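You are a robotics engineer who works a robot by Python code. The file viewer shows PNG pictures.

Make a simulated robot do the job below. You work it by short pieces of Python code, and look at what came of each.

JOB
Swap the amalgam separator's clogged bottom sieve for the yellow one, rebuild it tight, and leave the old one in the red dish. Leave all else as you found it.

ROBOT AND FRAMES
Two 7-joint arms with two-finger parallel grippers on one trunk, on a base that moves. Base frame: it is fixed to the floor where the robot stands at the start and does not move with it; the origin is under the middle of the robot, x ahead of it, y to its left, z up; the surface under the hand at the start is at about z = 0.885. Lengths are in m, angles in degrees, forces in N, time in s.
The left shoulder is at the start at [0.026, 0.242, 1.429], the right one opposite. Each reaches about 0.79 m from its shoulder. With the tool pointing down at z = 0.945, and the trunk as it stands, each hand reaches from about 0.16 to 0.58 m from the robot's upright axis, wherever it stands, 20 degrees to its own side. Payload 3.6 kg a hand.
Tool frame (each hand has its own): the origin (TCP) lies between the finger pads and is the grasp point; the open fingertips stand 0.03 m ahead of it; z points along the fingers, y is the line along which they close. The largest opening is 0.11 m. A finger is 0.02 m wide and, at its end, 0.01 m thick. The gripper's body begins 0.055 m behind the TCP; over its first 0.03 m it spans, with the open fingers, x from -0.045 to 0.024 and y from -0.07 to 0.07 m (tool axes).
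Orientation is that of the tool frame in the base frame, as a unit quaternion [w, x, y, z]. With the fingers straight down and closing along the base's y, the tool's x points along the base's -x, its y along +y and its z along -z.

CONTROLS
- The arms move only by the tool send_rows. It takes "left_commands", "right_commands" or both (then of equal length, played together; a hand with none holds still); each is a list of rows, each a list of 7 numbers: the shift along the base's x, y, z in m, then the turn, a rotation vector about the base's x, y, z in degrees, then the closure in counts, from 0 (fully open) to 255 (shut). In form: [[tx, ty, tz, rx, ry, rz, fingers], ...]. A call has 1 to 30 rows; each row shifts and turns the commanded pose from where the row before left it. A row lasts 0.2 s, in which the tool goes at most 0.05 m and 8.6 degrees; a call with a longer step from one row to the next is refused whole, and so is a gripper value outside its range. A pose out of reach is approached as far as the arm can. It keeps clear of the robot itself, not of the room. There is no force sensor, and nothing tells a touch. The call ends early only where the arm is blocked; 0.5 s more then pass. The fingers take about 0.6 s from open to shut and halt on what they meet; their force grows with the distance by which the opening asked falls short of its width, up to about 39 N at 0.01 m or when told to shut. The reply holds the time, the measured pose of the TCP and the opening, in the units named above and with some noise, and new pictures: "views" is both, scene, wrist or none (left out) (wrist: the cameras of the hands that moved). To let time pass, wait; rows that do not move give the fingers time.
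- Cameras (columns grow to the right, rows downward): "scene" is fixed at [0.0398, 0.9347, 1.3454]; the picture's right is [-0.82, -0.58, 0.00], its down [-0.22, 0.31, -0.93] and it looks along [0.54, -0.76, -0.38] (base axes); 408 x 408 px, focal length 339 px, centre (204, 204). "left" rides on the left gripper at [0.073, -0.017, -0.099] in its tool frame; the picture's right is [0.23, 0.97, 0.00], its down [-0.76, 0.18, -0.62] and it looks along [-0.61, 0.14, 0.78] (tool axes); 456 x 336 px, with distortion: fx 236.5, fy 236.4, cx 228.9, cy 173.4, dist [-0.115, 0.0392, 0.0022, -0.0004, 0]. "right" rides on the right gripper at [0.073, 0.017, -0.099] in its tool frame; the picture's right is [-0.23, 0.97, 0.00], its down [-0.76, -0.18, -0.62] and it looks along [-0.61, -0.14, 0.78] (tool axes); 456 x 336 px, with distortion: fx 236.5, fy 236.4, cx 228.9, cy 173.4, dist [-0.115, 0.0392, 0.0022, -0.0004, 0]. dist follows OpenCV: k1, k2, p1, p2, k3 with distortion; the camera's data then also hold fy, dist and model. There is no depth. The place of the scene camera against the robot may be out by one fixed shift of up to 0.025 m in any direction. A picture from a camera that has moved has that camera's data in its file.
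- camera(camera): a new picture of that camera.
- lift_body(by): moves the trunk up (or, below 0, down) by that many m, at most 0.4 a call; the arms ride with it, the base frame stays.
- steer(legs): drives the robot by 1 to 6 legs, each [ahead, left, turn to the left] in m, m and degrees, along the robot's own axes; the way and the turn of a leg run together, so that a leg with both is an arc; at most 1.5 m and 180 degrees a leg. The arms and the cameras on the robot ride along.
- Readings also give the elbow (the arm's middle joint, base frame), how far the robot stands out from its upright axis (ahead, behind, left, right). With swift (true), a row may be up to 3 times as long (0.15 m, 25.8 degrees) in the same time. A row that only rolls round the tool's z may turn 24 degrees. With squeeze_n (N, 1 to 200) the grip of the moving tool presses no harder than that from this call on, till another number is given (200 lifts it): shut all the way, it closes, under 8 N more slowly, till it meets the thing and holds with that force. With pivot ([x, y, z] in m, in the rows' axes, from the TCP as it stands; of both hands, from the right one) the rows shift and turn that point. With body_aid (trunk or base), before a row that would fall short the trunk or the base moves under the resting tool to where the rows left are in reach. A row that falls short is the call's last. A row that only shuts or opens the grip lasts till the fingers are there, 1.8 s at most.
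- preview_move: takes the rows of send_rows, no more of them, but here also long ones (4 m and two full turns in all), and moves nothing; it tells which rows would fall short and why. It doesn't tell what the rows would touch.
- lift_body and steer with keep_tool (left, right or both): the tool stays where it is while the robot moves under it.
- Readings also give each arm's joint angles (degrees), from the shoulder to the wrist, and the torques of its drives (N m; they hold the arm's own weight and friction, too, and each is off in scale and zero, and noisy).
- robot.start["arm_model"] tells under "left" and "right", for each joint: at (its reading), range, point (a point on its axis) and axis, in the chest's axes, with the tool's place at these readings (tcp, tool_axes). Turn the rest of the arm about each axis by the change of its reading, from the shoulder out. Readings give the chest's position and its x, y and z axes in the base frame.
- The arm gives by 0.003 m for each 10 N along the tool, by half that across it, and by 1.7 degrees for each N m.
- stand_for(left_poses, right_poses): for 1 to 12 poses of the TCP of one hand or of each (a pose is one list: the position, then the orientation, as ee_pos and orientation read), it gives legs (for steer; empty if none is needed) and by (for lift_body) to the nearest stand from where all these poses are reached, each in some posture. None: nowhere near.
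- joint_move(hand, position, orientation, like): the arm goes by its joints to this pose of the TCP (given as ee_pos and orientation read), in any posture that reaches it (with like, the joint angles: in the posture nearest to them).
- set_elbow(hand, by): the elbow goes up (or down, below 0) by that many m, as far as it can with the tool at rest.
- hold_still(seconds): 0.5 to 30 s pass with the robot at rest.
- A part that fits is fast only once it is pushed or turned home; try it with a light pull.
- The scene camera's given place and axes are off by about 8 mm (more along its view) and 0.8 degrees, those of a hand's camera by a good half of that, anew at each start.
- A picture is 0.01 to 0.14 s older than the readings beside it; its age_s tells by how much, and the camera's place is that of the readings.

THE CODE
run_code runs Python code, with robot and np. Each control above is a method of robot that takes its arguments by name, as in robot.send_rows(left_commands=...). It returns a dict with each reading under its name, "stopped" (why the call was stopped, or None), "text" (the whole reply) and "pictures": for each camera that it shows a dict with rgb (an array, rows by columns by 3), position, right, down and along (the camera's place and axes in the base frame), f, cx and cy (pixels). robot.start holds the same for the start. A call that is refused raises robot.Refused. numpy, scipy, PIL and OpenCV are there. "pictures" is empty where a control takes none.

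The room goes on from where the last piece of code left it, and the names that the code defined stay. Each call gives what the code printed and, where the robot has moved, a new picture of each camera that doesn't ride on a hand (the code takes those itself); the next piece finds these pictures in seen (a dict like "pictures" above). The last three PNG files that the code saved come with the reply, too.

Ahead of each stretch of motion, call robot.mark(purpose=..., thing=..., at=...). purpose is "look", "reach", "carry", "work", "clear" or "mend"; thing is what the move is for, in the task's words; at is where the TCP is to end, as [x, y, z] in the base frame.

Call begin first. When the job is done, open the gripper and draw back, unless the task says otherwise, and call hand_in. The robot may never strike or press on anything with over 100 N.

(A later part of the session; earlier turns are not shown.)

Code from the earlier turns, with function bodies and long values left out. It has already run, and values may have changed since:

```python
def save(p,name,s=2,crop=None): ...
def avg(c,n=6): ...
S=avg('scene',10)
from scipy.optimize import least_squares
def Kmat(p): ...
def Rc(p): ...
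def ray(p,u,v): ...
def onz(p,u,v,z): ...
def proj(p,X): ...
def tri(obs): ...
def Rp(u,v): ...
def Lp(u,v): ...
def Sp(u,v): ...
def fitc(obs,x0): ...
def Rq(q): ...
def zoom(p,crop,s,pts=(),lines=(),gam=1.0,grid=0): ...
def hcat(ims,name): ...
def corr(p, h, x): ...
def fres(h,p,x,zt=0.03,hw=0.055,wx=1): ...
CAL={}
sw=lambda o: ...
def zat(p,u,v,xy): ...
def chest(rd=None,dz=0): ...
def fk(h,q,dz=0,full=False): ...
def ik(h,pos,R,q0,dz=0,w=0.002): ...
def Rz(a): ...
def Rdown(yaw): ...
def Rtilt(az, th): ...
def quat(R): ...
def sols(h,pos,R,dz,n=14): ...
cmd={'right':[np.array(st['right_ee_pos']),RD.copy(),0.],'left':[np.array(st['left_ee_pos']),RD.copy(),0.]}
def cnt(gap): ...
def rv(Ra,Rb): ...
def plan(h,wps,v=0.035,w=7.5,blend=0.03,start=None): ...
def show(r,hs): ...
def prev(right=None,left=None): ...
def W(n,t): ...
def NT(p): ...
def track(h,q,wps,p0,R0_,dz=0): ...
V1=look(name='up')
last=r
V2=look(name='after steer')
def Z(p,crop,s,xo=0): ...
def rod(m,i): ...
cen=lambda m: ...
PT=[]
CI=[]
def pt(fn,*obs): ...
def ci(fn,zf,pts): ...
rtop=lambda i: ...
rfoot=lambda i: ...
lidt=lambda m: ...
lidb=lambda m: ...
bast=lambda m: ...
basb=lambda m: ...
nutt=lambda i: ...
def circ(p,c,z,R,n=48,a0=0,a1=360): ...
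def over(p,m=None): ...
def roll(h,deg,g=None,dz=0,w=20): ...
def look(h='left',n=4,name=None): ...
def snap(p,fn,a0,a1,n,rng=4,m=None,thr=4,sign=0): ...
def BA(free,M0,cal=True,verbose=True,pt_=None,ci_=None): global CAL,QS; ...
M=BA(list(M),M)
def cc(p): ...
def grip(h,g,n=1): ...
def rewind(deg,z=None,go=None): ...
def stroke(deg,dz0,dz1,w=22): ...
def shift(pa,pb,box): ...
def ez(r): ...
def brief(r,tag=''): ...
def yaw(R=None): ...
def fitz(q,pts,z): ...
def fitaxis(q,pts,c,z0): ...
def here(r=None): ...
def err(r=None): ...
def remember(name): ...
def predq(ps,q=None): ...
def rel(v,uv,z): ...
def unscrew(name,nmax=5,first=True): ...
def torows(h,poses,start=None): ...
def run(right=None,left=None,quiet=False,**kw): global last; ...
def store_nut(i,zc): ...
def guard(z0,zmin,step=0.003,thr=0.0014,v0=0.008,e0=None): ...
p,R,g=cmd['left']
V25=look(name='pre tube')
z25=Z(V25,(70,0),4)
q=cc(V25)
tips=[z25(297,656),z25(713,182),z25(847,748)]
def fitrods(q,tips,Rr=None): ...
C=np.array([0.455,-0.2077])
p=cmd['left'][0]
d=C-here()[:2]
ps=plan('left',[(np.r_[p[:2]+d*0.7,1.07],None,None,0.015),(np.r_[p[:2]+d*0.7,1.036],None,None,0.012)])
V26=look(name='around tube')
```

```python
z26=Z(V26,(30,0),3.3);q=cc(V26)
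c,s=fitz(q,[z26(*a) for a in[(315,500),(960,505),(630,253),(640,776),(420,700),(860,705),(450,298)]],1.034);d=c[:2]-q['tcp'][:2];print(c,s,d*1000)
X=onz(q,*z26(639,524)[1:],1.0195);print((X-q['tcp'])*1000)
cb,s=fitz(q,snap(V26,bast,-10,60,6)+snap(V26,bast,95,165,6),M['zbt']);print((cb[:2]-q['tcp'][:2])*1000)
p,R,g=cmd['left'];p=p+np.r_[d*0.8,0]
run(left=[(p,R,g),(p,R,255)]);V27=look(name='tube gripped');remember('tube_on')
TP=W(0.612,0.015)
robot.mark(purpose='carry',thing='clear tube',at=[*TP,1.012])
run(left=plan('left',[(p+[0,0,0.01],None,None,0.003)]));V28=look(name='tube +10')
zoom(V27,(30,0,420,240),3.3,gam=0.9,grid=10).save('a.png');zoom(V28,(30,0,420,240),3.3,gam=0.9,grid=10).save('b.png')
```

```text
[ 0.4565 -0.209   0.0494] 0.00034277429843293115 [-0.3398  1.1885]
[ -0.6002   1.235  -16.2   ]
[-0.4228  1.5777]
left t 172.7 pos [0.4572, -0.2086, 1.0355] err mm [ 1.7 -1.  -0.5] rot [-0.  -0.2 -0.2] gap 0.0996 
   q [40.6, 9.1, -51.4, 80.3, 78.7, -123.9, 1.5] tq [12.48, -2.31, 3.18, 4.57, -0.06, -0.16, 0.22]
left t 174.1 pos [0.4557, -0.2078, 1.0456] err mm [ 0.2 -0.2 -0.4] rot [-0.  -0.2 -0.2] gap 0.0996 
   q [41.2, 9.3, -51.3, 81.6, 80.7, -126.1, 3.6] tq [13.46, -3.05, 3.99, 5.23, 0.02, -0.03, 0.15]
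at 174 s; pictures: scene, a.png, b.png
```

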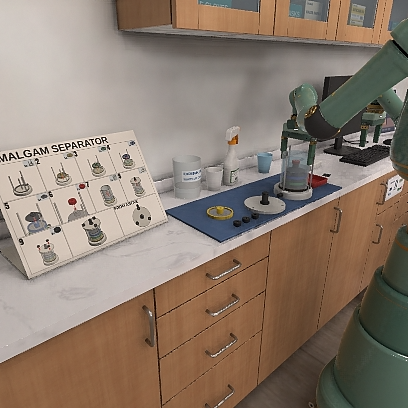

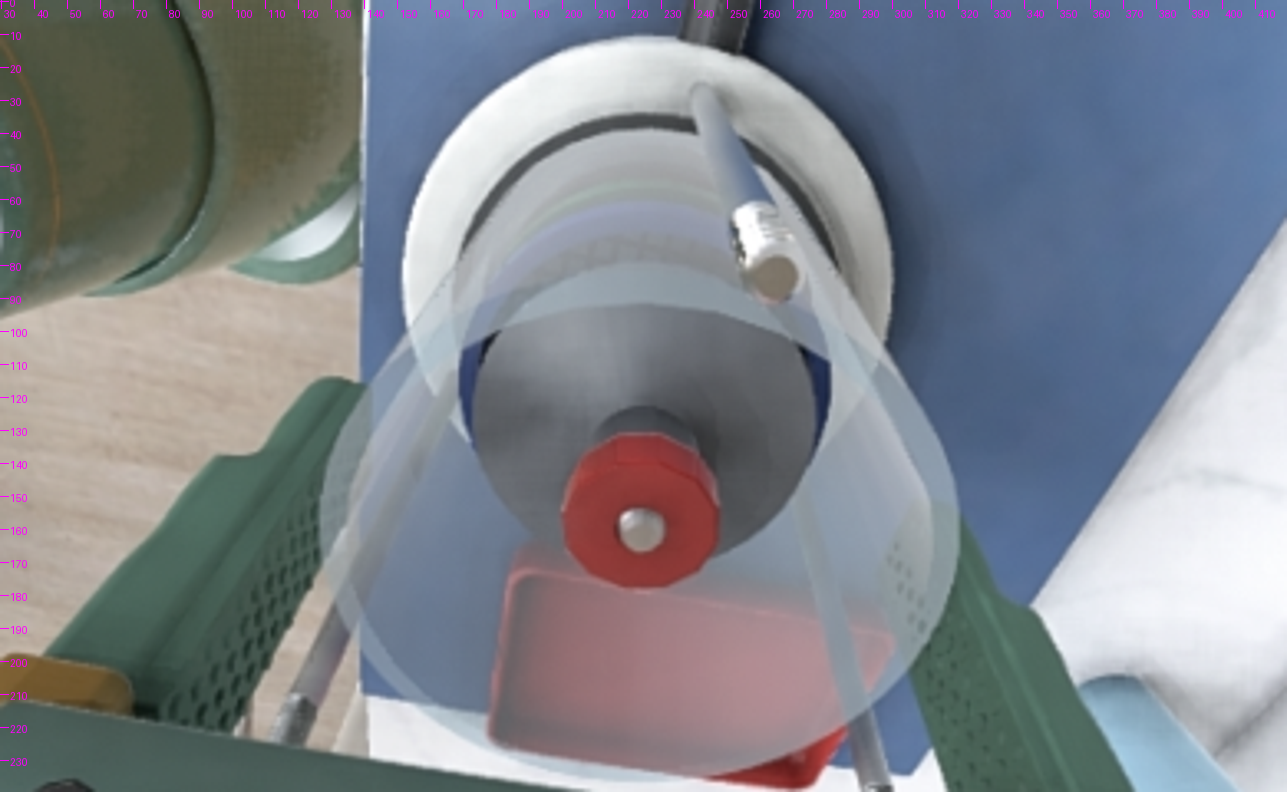

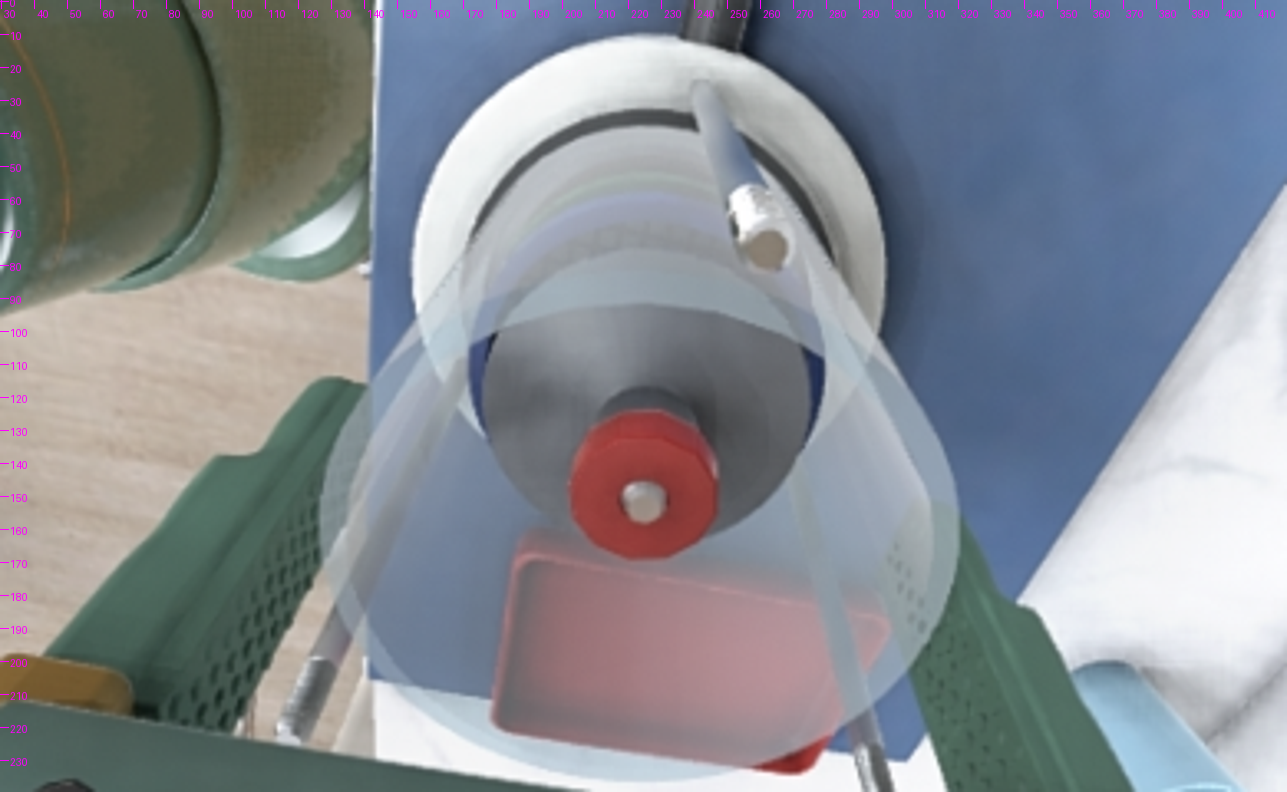

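```python
b=onz(S,400/2.5,484/2.5,0.886);print('backsplash foot',NT(b),NT(onz(S,620/2.5,420/2.5,0.886)))
nw=NT(b)[0]+0.02
def onn(p,u,v,n):
    r=ray(p,u,v);o=np.array(p['position']);s=(n-NT(o)[0])/NT(r)[0];return o+s*r
X=onn(S,297/2.5,76/2.5,nw);print('cab back corner',NT(X),X[2])
X2=onz(S,437/2.5,69/2.5,X[2]);print('cab front corner',NT(X2))
t0=NT(X)[1];r=ray(S,437/2.5,69/2.5);o=S['position'];s=(t0-NT(o)[1])/NT(r)[1];print('front by t',NT(o+s*r),(o+s*r)[2])
p=cmd['left'][0]
ps=plan('left',[(np.r_[p[:2],1.12],None,None,0.015),(np.r_[p[:2],1.2],None,None,0.02),(np.r_[W(0.58,0.01),1.2],None,None),(np.r_[TP,1.12],None,None)],v=0.03)
prev(left=ps);print(predq(ps[:9]),predq(ps))
```

```text
backsplash foot [0.8562 0.2354] [ 0.8675 -0.2834]
cab back corner [0.8762 0.3417] 1.444027068099888
cab front corner [0.694 0.263]
front by t [0.5896 0.3417] 1.4321968901507172
17 rows: every row is in reach
(array([  62.,   16.,  -60.,   93.,  118., -143.,   31.]), np.float64(0.0)) (array([  60.,   14.,  -47.,   57.,   88., -122.,  -20.]), np.float64(0.0))
at 174 s; pictures: scene
```

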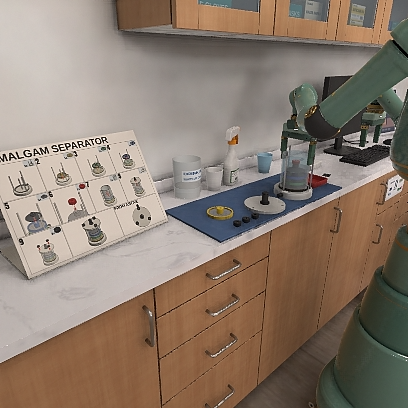

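```python
S3=avg('scene',3);zoom(S3,(265,70,345,200),7,grid=10).save('a.png')
zoom(S3,(100,0,408,60),4.5,grid=20).save('b.png')
print('top',zat(S3,304,86,here()[:2]), 'tcp px',proj(S3,here()),'wrist px',proj(S3,here()+[0,0,0.19]))
```

```text
top [ 0.4505 -0.2097  1.2818] tcp px [[294.9    156.6329]] wrist px [[300.714  100.6775]]
at 174 s; pictures: a.png, b.png
```

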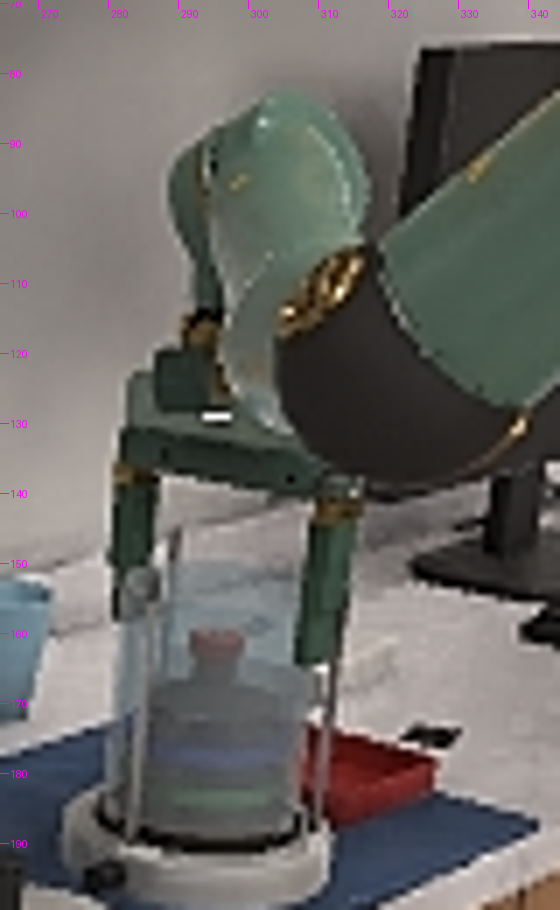

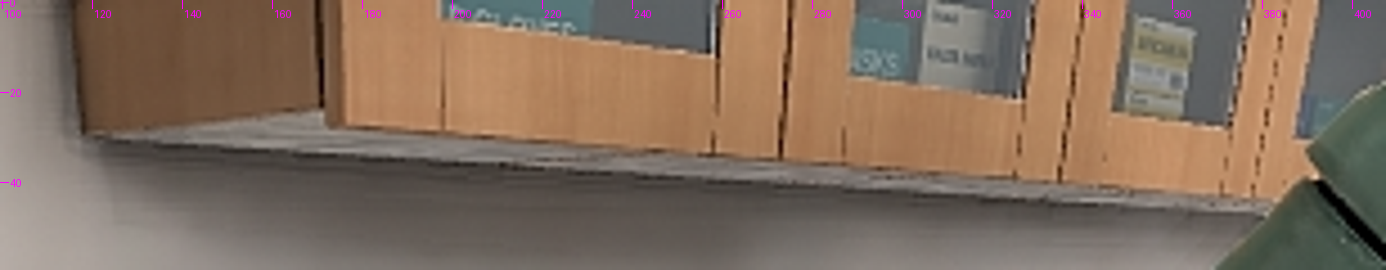

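```python
TP=W(0.605,0.018)
robot.mark(purpose='carry',thing='clear tube',at=[*TP,1.012])
p=cmd['left'][0]
up=plan('left',[(np.r_[p[:2],1.12],None,None,0.015),(np.r_[p[:2],1.194],None,None,0.018)])
ps=plan('left',[(np.r_[W(0.492,-0.05),1.197],None,None,0.022),(np.r_[W(0.497,0.035),1.19],None,None),(np.r_[W(0.55,0.03),1.125],None,None),(np.r_[TP,1.075],None,None),(np.r_[TP,1.025],None,None,0.02)],v=0.03,start=up[-1])
r=prev(left=up+ps+plan('left',[(np.r_[TP,1.005],None,None)],start=ps[-1]));print(predq(up+ps))
if 'every row is in reach' in r['text']:
    run(left=up);V29=look(name='tube above');remember('tube_above');zoom(V29,(30,0,420,240),3.3,gam=0.9,grid=10).save('a.png')
    S3=avg('scene',3);zoom(S3,(255,20,355,200),5.5,grid=10).save('b.png')
```

```text
24 rows: every row is in reach
(array([  55.,   11.,  -49.,   45.,   75., -102.,  -34.]), np.float64(0.0))
left t 176.6 pos [0.4555, -0.2069, 1.194] err mm [-0.   0.7  0. ] rot [-0.  -0.2 -0.2] gap 0.0996 
   q [64.2, 16.9, -62.3, 93.5, 117.9, -139.9, 29.8] tq [14.33, -1.03, 6.17, 2.75, -0.1, -0.02, 0.09]
at 177 s; pictures: scene, a.png, b.png
```

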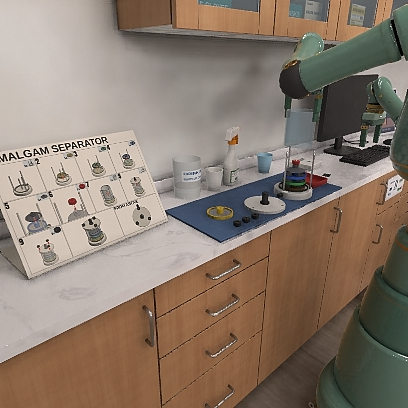

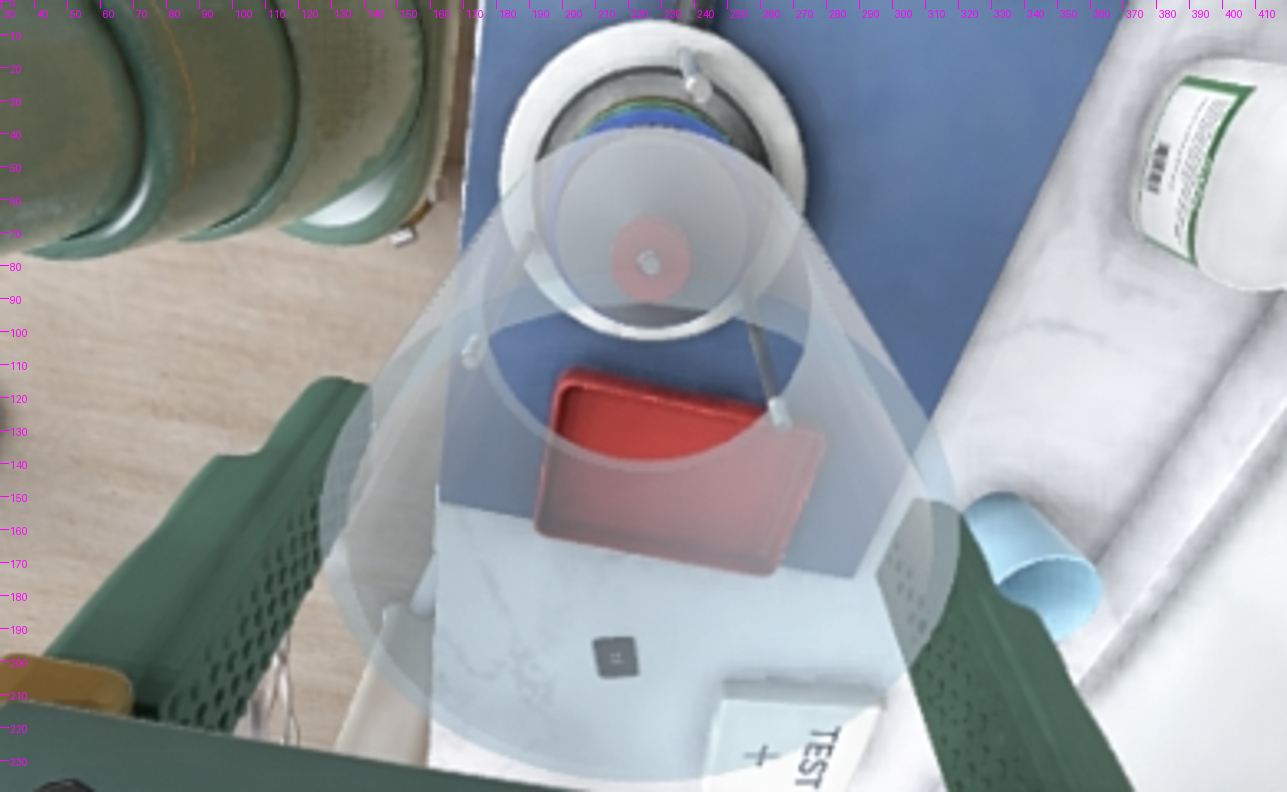

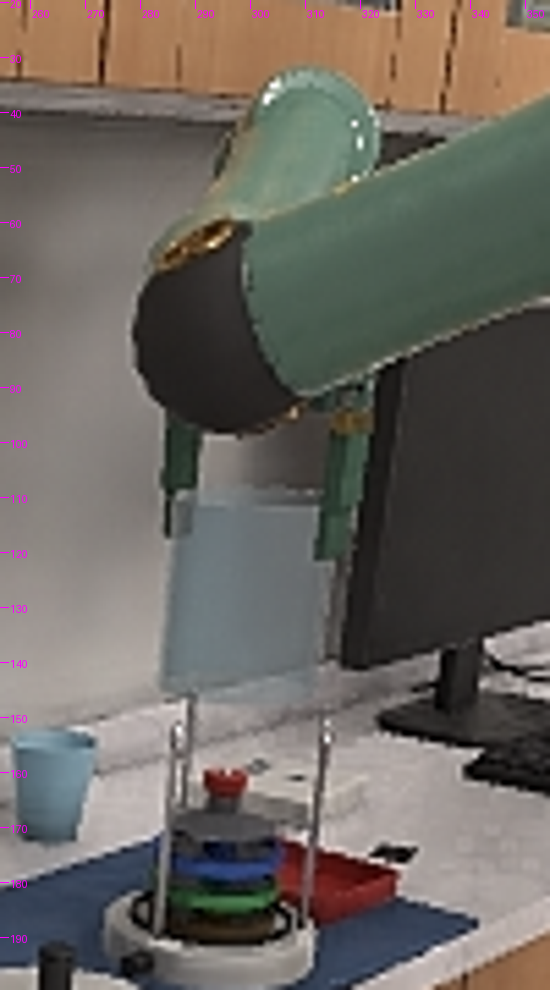

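```python
z29=Z(V29,(30,0),3.3);q=cc(V29)
pts=[z29(*a) for a in[(482,300),(812,300),(650,127),(650,470),(530,420),(770,418)]]
r=least_squares(lambda x:[np.linalg.norm(onz(q,u,v,x[2])[:2]-x[:2])-0.0495 for _,u,v in pts],[0.455,-0.207,1.07]);print(r.x,r.x-q['tcp'])
if r.x[2]>1.066:
    run(left=ps);V30=look();zoom(V30,(0,0,456,336),2.5,gam=0.9).save('a.png')
    print(guard(1.016,1.005,step=0.0035,e0=0.0))
    V31=look();zoom(V31,(0,0,456,336),2.5,gam=0.9).save('b.png')
```

```text
[ 0.4553 -0.2112  1.0661] [-0.0002 -0.0043 -0.1279]
left t 180.4 pos [0.592, -0.1235, 1.0249] err mm [-0.8 -1.9 -0.1] rot [-0.  -0.2 -0.2] gap 0.0996 
   q [53.6, 9.8, -45.8, 46.1, 72.5, -103.8, -34.2] tq [17.23, -0.7, 2.93, 5.18, -0.11, 0.09, 0.09]
g t 181.3 pos [0.592, -0.1215, 1.0164] err [-0.8  0.1  0.4] gap 0.0996 q7 -36.2 tq [16.48, 0.08, 3.06, 5.18, 0.01, -0.06, 0.12]
g t 181.9 pos [0.5916, -0.1215, 1.013] err [-1.2  0.1  0.5] gap 0.0996 q7 -36.7 tq [16.46, -0.03, 2.86, 5.65, -0.08, 0.11, 0.11]
g t 182.3 pos [0.5933, -0.1208, 1.0122] err [0.5 0.8 3.2] gap 0.0996 q7 -37.1 tq [13.82, 0.36, 2.27, 4.4, 0.0, -0.05, 0.1]
True
at 182 s; pictures: scene, a.png, b.png
```

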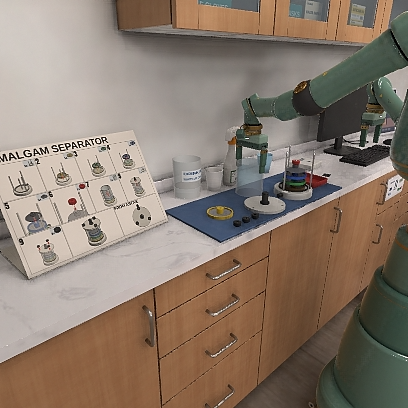

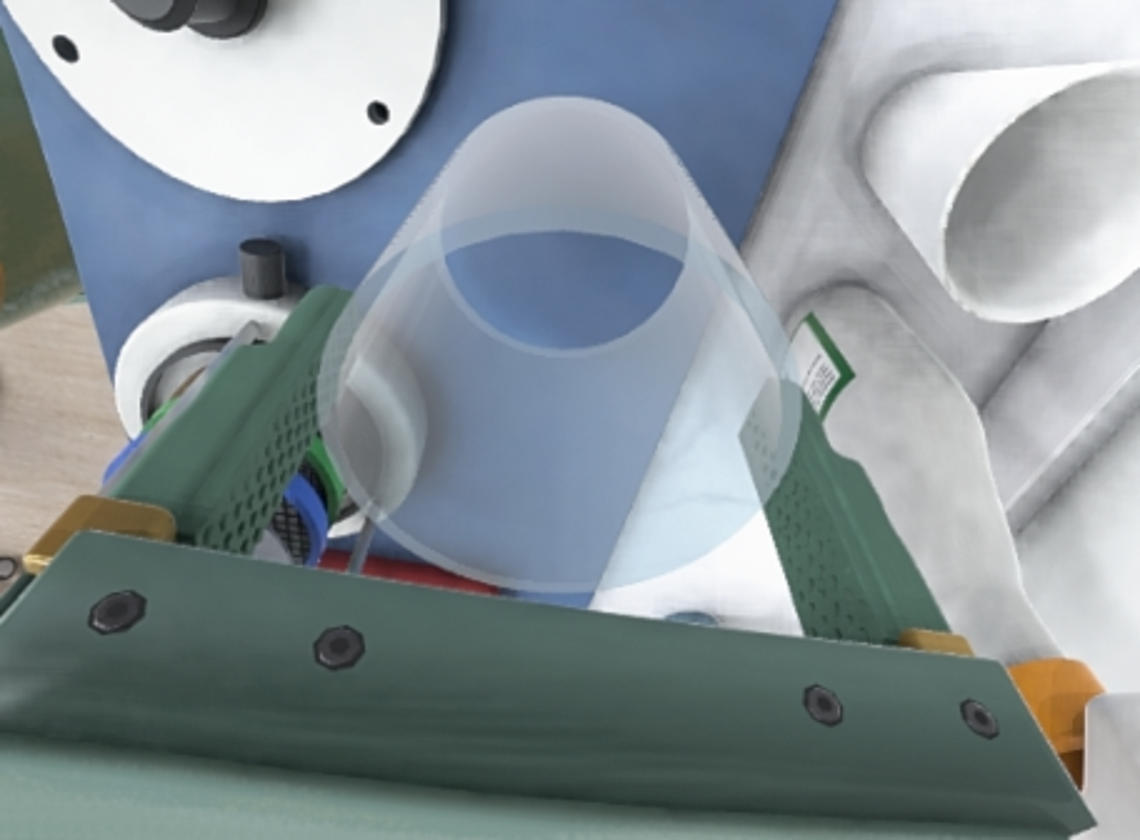

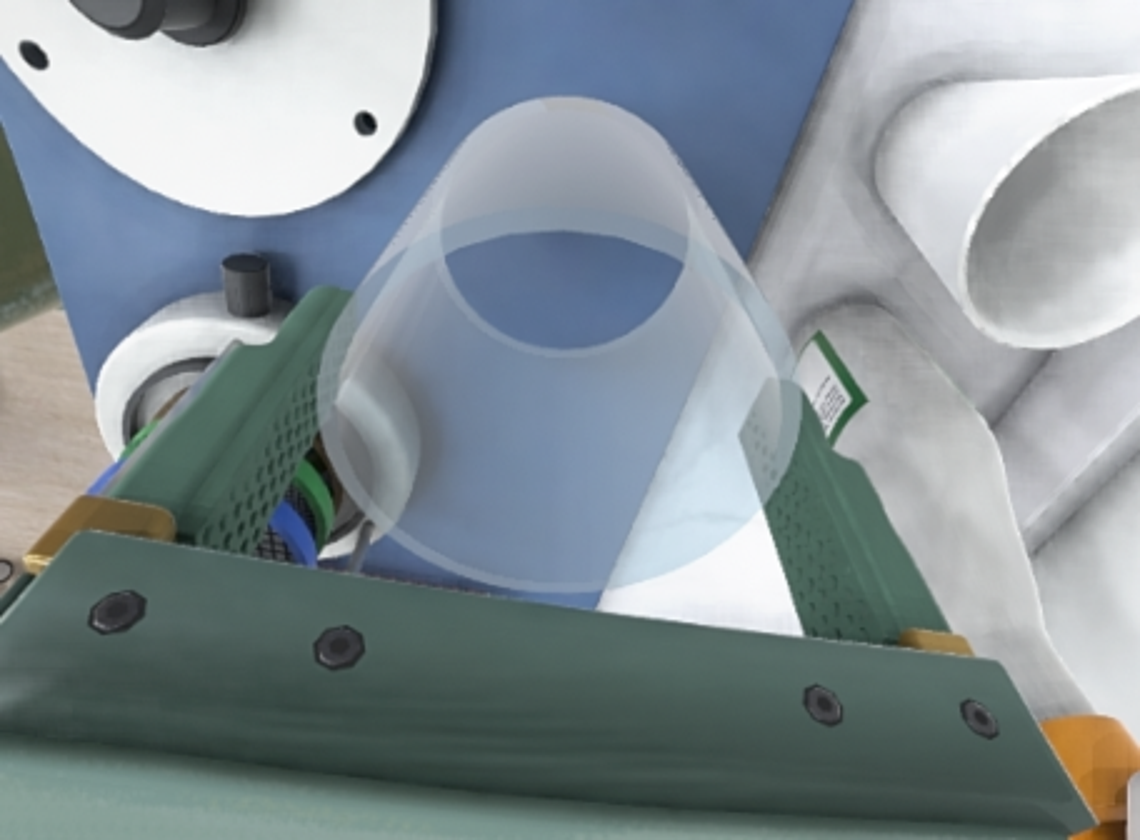

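```python
remember('tube_mat')
p,R,g=cmd['left']
robot.mark(purpose='clear',thing='clear tube',at=list(p+[0,0,0.05]))
run(left=[(p+[0,0,0.0025],R,g),(p+[0,0,0.003],R,0)],quiet=True)
C=np.array([0.4555,-0.2079])
robot.mark(purpose='reach',thing='red nut',at=[*C,1.038])
ps=plan('left',[(p+[0,0,0.052],None,None,0.018),(np.r_[W(0.56,0.0),1.125],('yaw',-35),cnt(0.06)),(np.r_[C,1.125],('yaw',-75),cnt(0.042)),(np.r_[C,1.065],('yaw',-42),None)],v=0.03,w=8.3)
print(predq(ps));run(left=ps)
V32=look(name='pre red');zoom(V32,(100,0,350,220),4.5,gam=0.8,grid=10).save('a.png')
```

```text
(array([  42.,   10.,  -51.,   84.,   85., -130., -144.]), np.float64(0.0))
left t 187.8 pos [0.4552, -0.209, 1.0666] err mm [-0.3 -1.1  1.6] rot [-0.1 -0.1 -0.6] gap 0.0421 
   q [43.4, 10.2, -52.4, 83.7, 85.7, -129.4, -144.7] tq [12.32, -1.38, 3.85, 5.24, -0.13, 0.11, 0.18]
at 188 s; pictures: scene, a.png
```

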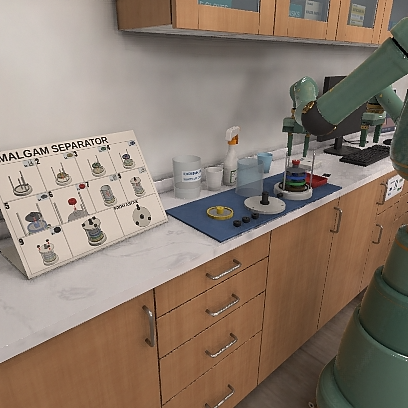

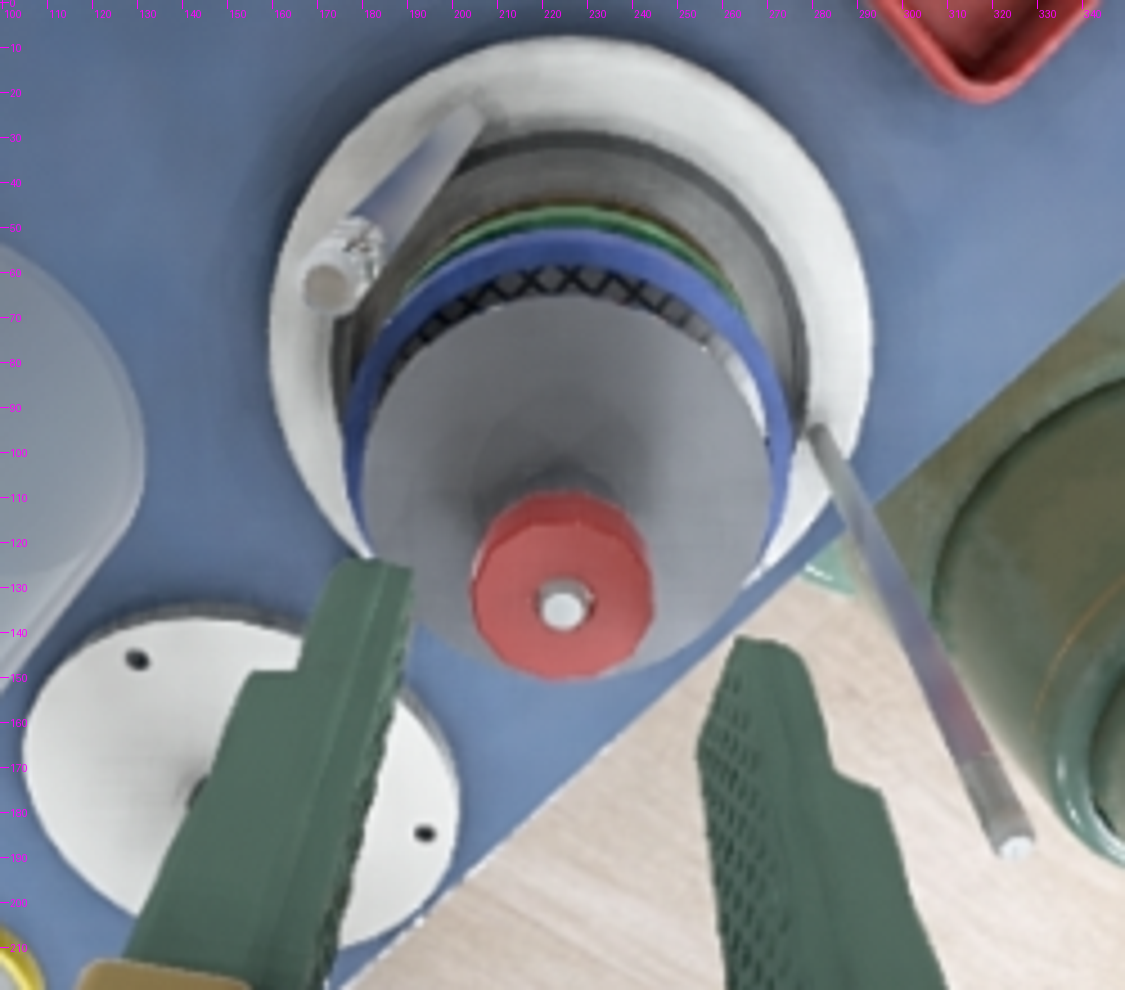

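```python
z32=Z(V32,(100,0),4.5)
def fixpose(v):
    # a view whose camera place follows the TCP reading
    w=dict(v);w['position']=np.array(v['position'])+cc(v)['tcp']-corr(v,'left',CAL['left'])['tcp'];return w
F25,F26,F32=fixpose(V25),fixpose(V26),fixpose(V32)
a25=Z(F25,(70,0),4);a26=Z(F26,(30,0),3.3);a32=Z(F32,(100,0),4.5)
PT0,CI0=PT,CI;PT,CI=[],[]
M.update(zpost=1.02,zrt=1.018,Rrn=0.014,zrb=1.006,zcone=0.98,Rc=0.037,zblue=0.97,Rs=0.042,ztube=1.034,Rt=0.0495)
pt(rtop(0),a25(297,656),a32(1016,848));pt(rtop(1),a25(713,182),a26(771,258));pt(rtop(2),a25(847,748),a32(326,286))
pt(lambda m:np.r_[cen(m),m['zpost']],a25(621,460),a26(639,526),a32(563,610))
redt=lambda m:(cen(m),m['zrt'],m['Rrn']);redb=lambda m:(cen(m),m['zrb'],m['Rrn']);cone=lambda m:(cen(m),m['zcone'],m['Rc']);blue=lambda m:(cen(m),m['zblue'],m['Rs']);tubt=lambda m:(cen(m),m['ztube'],m['Rt'])
ci(redt,a25,[(551,455),(692,455),(622,520),(622,392)]);ci(redt,a26,[(561,515),(718,515),(640,581),(640,453)]);ci(redt,a32,[(471,595),(654,595),(562,680),(562,521)])
ci(redb,a25,[(622,372)]);ci(redb,a26,[(640,423)]);ci(redb,a32,[(563,491)])
ci(cone,a25,[(466,375),(782,375),(625,533),(520,490),(735,488)]);ci(cone,a32,[(363,480),(773,480),(565,295),(430,345),(700,345),(440,650),(690,648)])
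ci(blue,a25,[(451,355),(798,355),(470,435),(778,440)]);ci(blue,a32,[(344,440),(792,440),(365,545),(770,555)])
ci(tubt,a25,[(348,460),(893,460),(625,207),(625,705),(420,620),(820,628)]);ci(tubt,a26,[(315,500),(960,505),(630,253),(640,776),(420,700),(860,705)])
for F,V,rs in((F25,V25,[(-20,60),(95,165)]),(F26,V26,[(-10,60),(95,165)]),(F32,V32,[(-70,-50),(-35,60),(215,280)])):
    for a0,a1 in rs:
        for o in snap(V,bast,a0,a1,5): CI.append((bast,(F,*o[1:])))
POSE_SD=[.7,.7,.5,.07,.07,.07]
M=BA(['cx','cy','phi','Rr','zrod','zpost','zrt','Rrn','zrb','zcone','Rc','zblue','Rs','ztube','Rt','zbt','Rb'],M,cal=False)
```

```text
cx 0.4555(0.5) cy -0.2088(0.5) phi 197.2030(123.0) Rr 0.0584(0.4) zrod 1.0600(0.8) zpost 1.0195(1.0) zrt 1.0181(1.0) Rrn 0.0136(0.1) zrb 1.0077(1.1) zcone 0.9840(1.3) Rc 0.0358(0.3) zblue 0.9711(2.1) Rs 0.0413(0.5) ztube 1.0337(0.9) Rt 0.0498(0.3) zbt 0.9133(1.8) Rb 0.0687(0.4)
cal {'left': array([ 2.7967, -5.1705,  4.4393,  0.0149, -0.06  , -0.1019]), 'right': array([-4.5885,  1.4119,  6.1342, -0.2381,  0.6671,  0.2652])} [3.  3.  5.  0.4 0.4 0.4]
rms [0.34, 0.36, 0.69] pts [ 0.7 -0.4  0.4 -0.3  0.4  0.6  0.1 -0.1  0.5  0.5 -0.1  0.1  0.1  0.1  0.1  0.1  0.1 -0.2]
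pre tube [ 0.64 -0.92  0.32 -0.    0.03 -0.02] cam [ 0.4553 -0.2065  1.099 ] fit [ 0.4559 -0.2074  1.0993] rd [0.4553, -0.2065, 1.099]
pre red [ 0.09 -0.07 -1.61  0.04  0.01  0.02] cam [ 0.4552 -0.209   1.0666] fit [ 0.4553 -0.2091  1.065 ] rd [0.4552, -0.209, 1.0666]
around tube [-0.77  1.04  0.66  0.04  0.02 -0.  ] cam [ 0.4568 -0.2102  1.0357] fit [ 0.456  -0.2092  1.0364] rd [0.4568, -0.2102, 1.0357]
at 188 s; pictures: none, as the robot has not moved
```

```python
C=cen(M);p=cmd['left'][0]
GO=cnt(0.039)
run(left=plan('left',[(np.r_[C+[0,0.0005],1.0385],('yaw',-11),GO)],v=0.009,w=8.2))
V33=look(name='at red');zoom(V33,(160,90,290,200),7,gam=0.8,grid=10,lines=[circ(cc(V33),cc(V33)['tcp'][:2],M['zrt'],M['Rrn'])]).save('b.png')
q=cc(V33);c,s=fitz(q,snap(V33,redt,0,330,12,rng=5),M['zrt']);print(c,s,(c[:2]-q['tcp'][:2])*1000)
```

```text
left t 189.9 pos [0.4543, -0.2082, 1.0378] err mm [-1.2  0.1 -0.7] rot [-0.   0.2 -0.1] gap 0.039 
   q [41.4, 9.5, -52.5, 80.5, 80.2, -124.0, -160.5] tq [12.23, -1.97, 3.68, 5.54, -0.08, 0.1, 0.13]
[ 0.4551 -0.2083  0.0132] 0.00029728569377977023 [ 0.8474 -0.07  ]
at 190 s; pictures: scene, b.png
```

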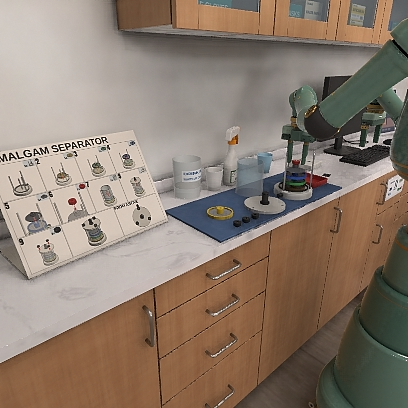

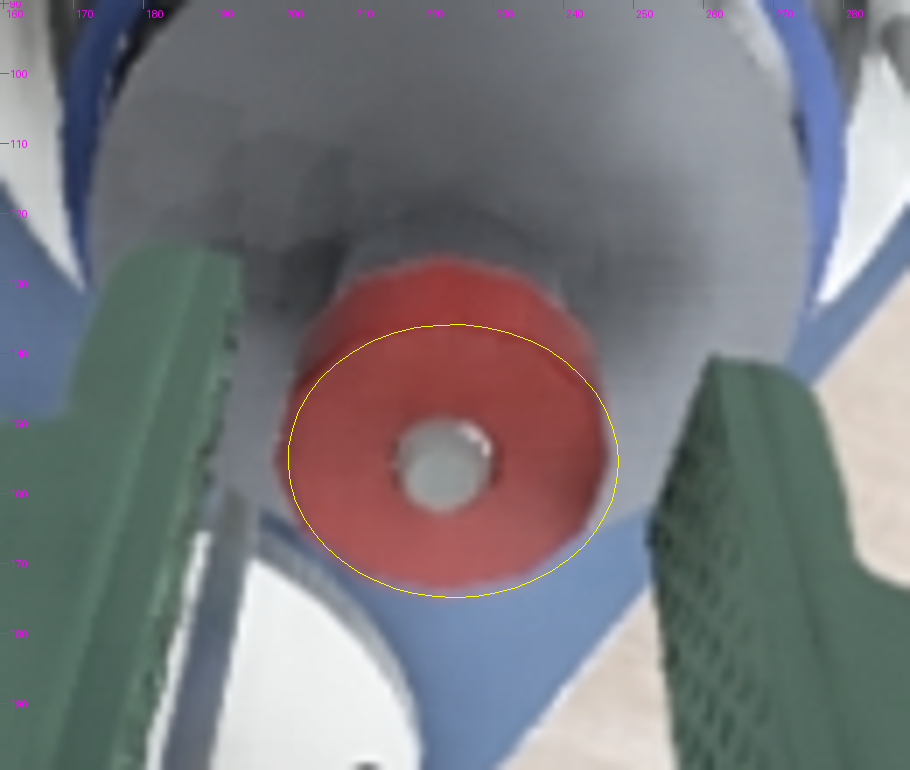

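```python
robot.mark(purpose='work',thing='red nut: unscrew',at=[*C,1.043])
p,R,g=cmd['left'];p=p+[0.0007,-0.0003,0.0003]
run(left=[(p,R,g),(p,R,255)]);V34=look()
run(left=roll('left',40,dz=0.0001,w=10));V35=look()
def overb(v):
    q=cc(v);return [circ(q,*bast(M))]+[proj(q,[np.r_[rod(M,i),M['zbt']],np.r_[rod(M,i),0.99],np.r_[rod(M,i),M['zrod']]]) for i in range(3)]
hcat([zoom(v,(110,0,340,220),3.3,gam=0.8,lines=overb(v)) for v in(V34,V35)],'a.png')
```

```text
left t 190.6 pos [0.4561, -0.2098, 1.0374] err mm [-0.1 -1.2 -1.4] rot [-0.   0.3 -0.1] gap 0.0253 
   q [41.5, 9.4, -52.5, 80.1, 80.1, -123.7, -160.8] tq [13.43, -2.57, 3.85, 5.0, -0.04, -0.16, 0.08]
left t 191.8 pos [0.4558, -0.2098, 1.0376] err mm [-0.4 -1.2 -1.3] rot [-0.1  0.3 -0.1] gap 0.0249 
   q [39.2, 7.7, -48.5, 80.2, 77.7, -126.3, -121.6] tq [15.03, -1.8, 4.74, 6.27, -0.83, -0.41, 0.13]
at 192 s; pictures: scene, a.png
```

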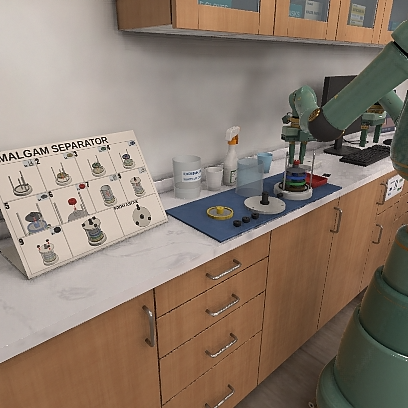

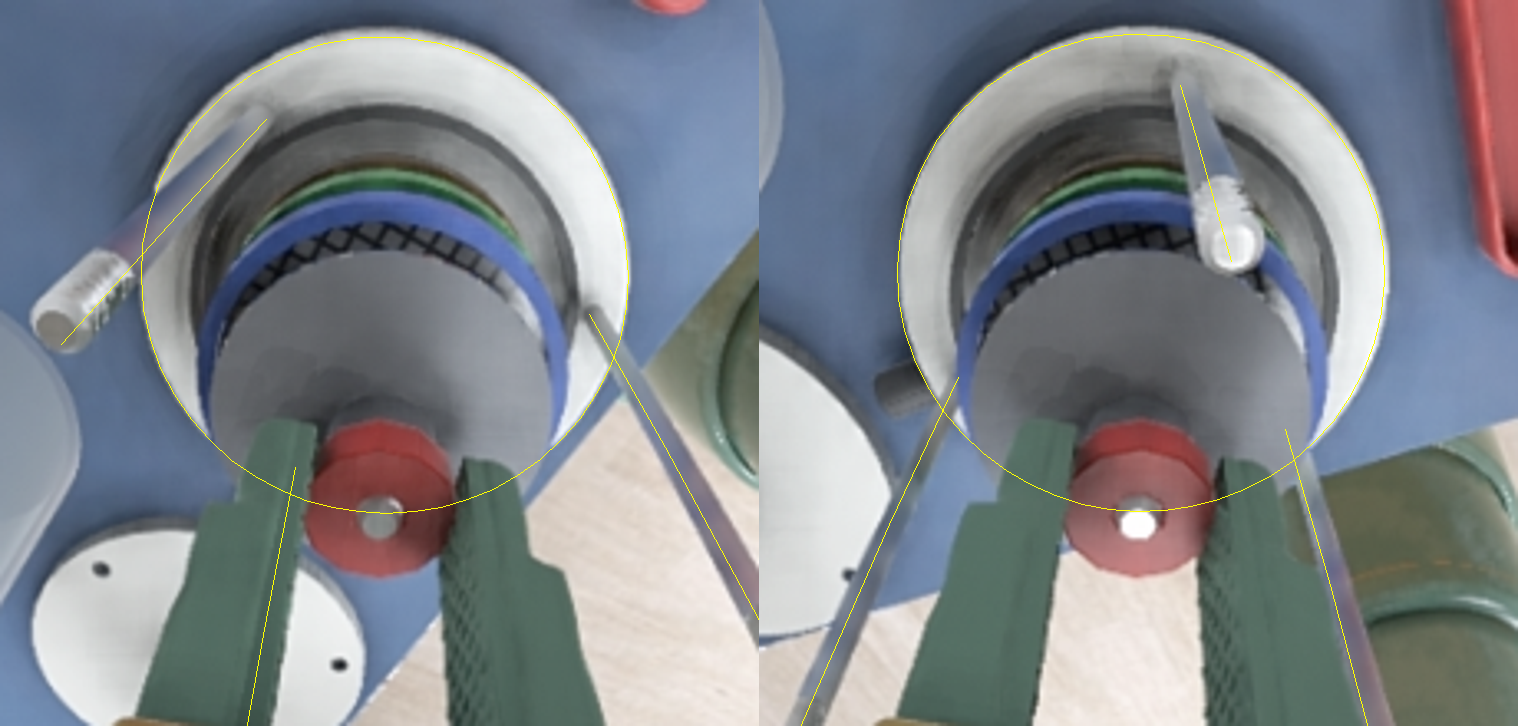

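```python
ims=[]
rb=run(left=stroke(160-last['left_joint angles'][6],0.0,0.0008),quiet=True);brief(rb,'end ');v=look();ims.append(zoom(v,(190,100,260,190),4,gam=0.8,grid=10))
b=0
for k in range(4):
    ra=run(left=rewind(-165-last['left_joint angles'][6],cmd['left'][0][2]-b),quiet=True);brief(ra,'grip');b=0.0028
    rb=run(left=stroke(min(330,165-ra['left_joint angles'][6]),b,0.001),quiet=True);brief(rb,'end ')
    v=look();ims.append(zoom(v,(190,100,260,190),4,gam=0.8,grid=10))
    if rb['left_ee_pos'][2]-ra['left_ee_pos'][2]>0.0026: print('free?');break
hcat(ims,'a.png')
```

```text
end  t 194.8 pos [0.4552, -0.2089, 1.0381] err [-1.  -0.3 -1.6] gap 0.0249 q7 144.4 tq [12.27, -3.53, -0.19, 6.66, -0.35, -0.21, 0.16]
grip t 199.2 pos [0.4569, -0.208, 1.0384] err [ 0.7  0.6 -1.3] gap 0.0252 q7 -147.7 tq [13.46, -0.87, 4.76, 4.9, -0.3, -0.05, 0.1]
end  t 202.7 pos [0.456, -0.2084, 1.0403] err [-0.2  0.2 -3.2] gap 0.0249 q7 151.1 tq [14.83, -4.07, 0.83, 8.78, -0.57, -0.48, 0.1]
grip t 207.0 pos [0.456, -0.2081, 1.0408] err [-0.2  0.5  0.1] gap 0.025 q7 -150.5 tq [13.44, -0.58, 4.86, 4.67, -0.37, -0.15, 0.18]
end  t 210.4 pos [0.4548, -0.2087, 1.043] err [-1.4 -0.1 -1.5] gap 0.025 q7 154.1 tq [14.88, -4.13, 1.64, 7.34, -0.58, -0.06, 0.18]
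grip t 214.9 pos [0.4565, -0.2083, 1.0427] err [0.3 0.3 1. ] gap 0.025 q7 -153.8 tq [13.94, -1.72, 4.6, 4.57, -0.51, -0.19, 0.18]
end  t 218.4 pos [0.4558, -0.209, 1.0437] err [-0.4 -0.4 -1.8] gap 0.0249 q7 157.5 tq [15.52, -4.25, 2.66, 8.31, -0.58, -0.25, 0.17]
grip t 222.7 pos [0.4544, -0.2083, 1.0425] err [-1.8  0.3 -0.2] gap 0.0259 q7 -157.9 tq [14.22, -1.53, 5.18, 4.7, -0.5, -0.12, 0.2]
end  t 226.2 pos [0.4564, -0.2095, 1.0463] err [ 0.2 -0.9 -0.2] gap 0.0252 q7 160.7 tq [11.62, -3.69, 2.1, 5.63, 0.06, 0.13, 0.15]
free?
at 226 s; pictures: scene, a.png
```

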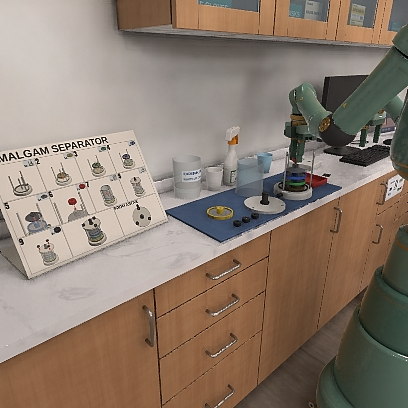

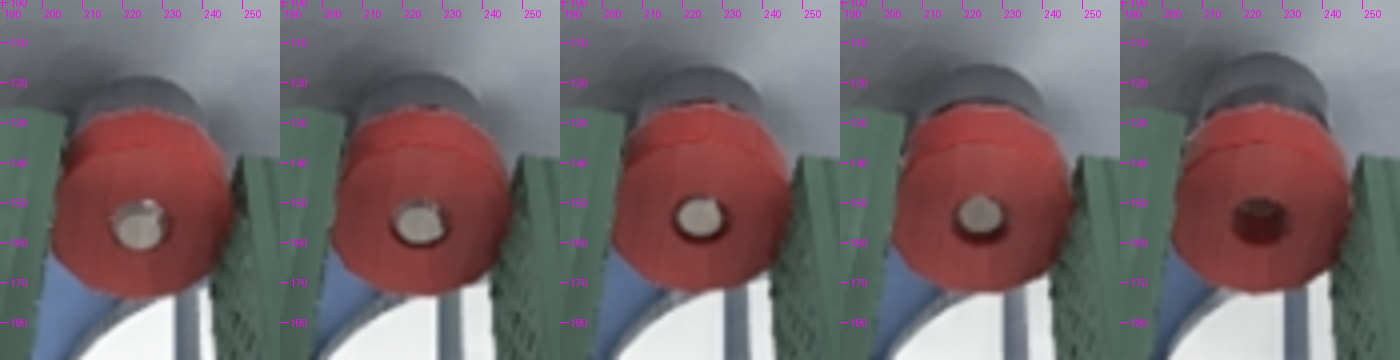

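```python
print(last['left_joint angles'],last['left_elbow'],yaw(),'card',NT(onz(cc(V2),1047/2.5,520/2.5,0.888)),NT(onz(cc(V1),708/2.5,555/2.5,0.888)))
RP=W(0.54,0.16);zc=0.9265
p=cmd['left'][0];tot=(-103.3-yaw()+360)%360-360
robot.mark(purpose='carry',thing='red nut',at=[*RP,zc])
ps=plan('left',[(p+[0,0,0.016],None,None,0.008),(np.r_[p[:2],1.118],('yaw',-28),None,0.022),(np.r_[W(0.505,0.07),1.118],('yaw',(tot+28)*0.5),None),(np.r_[RP,1.03],('yaw',(tot+28)*0.4),None),(np.r_[RP,zc+0.02],('yaw',(tot+28)*0.1),None),(np.r_[RP,zc+0.006],None,None,0.008)],v=0.03,w=8.3)
r=prev(left=ps)
if 'every row is in reach' in r['text']:
    run(left=ps);v=look()
    print(guard(1,zc-0.005,step=0.004,e0=min(err()[2],0.0003)))
    v2=look();hcat([zoom(x,(130,40,320,200),4,gam=0.8,grid=10) for x in(v,v2)],'a.png')
```

```text
[34.0, 1.4, -37.2, 80.9, 72.2, -135.8, 160.7] [0.2714, 0.0068, 1.1833] 58.399999999999636 card [0.6059 0.389 ] [0.6068 0.3873]
25 rows: every row is in reach
left t 231.5 pos [0.5625, 0.0327, 0.9318] err mm [ 0.3  1.2 -0.7] rot [0.3 0.1 0.1] gap 0.0252 
   q [36.5, 23.2, -33.2, 52.6, 64.7, -93.5, -52.4] tq [12.39, 3.27, 2.62, 4.89, -0.14, 0.01, 0.19]
g t 232.2 pos [0.5622, 0.0324, 0.9281] err [-0.   0.9 -0.4] gap 0.0252 q7 -53.7 tq [13.36, 3.74, 2.58, 4.62, -0.12, -0.06, 0.13]
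g t 232.6 pos [0.562, 0.0317, 0.9265] err [-0.2  0.2  2. ] gap 0.0252 q7 -54.2 tq [10.41, 2.92, 1.72, 4.05, -0.02, 0.23, 0.15]
True
at 233 s; pictures: scene, a.png
```

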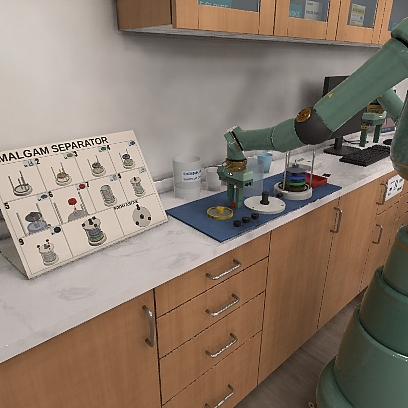

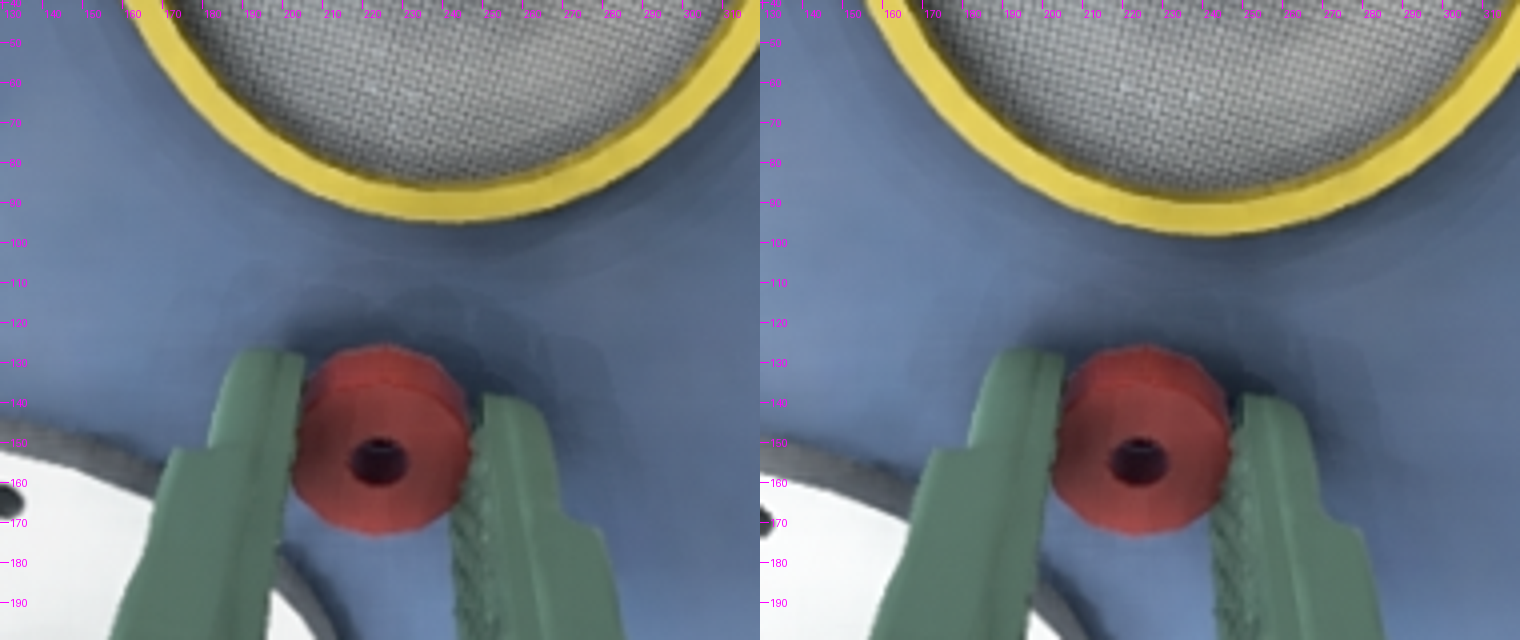

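```python
remember('red_mat')
p,R,g=cmd['left']
robot.mark(purpose='clear',thing='red nut',at=list(p+[0,0,0.04]))
run(left=[(p+[0,0,0.002],R,g),(p+[0,0,0.002],R,cnt(0.039))],quiet=True)
robot.mark(purpose='reach',thing='grey cone',at=[*C,1.027])
ps=plan('left',[(p+[0,0,0.03],None,None,0.02),(np.r_[W(0.505,0.08),1.10],None,None),(np.r_[W(0.495,-0.03),1.122],None,None),(np.r_[C,1.115],None,None),(np.r_[C,1.055],None,None,0.02)],v=0.035,w=8.3)
run(left=ps)
V36=look(name='pre cone');zoom(V36,(100,0,350,220),4.5,gam=0.7,grid=10,lines=overb(V36)).save('a.png')
S3=avg('scene',3);zoom(S3,(270,140,320,200),14,grid=10,gam=0.8).save('b.png')
```

```text
left t 236.8 pos [0.4553, -0.209, 1.0549] err mm [-0.2 -0.2 -0.1] rot [-0.1  0.1 -0.3] gap 0.0391 
   q [42.4, 9.7, -52.1, 82.3, 83.3, -127.6, 5.1] tq [12.38, -1.31, 3.73, 5.41, -0.09, 0.02, 0.13]
at 237 s; pictures: scene, a.png, b.png
```

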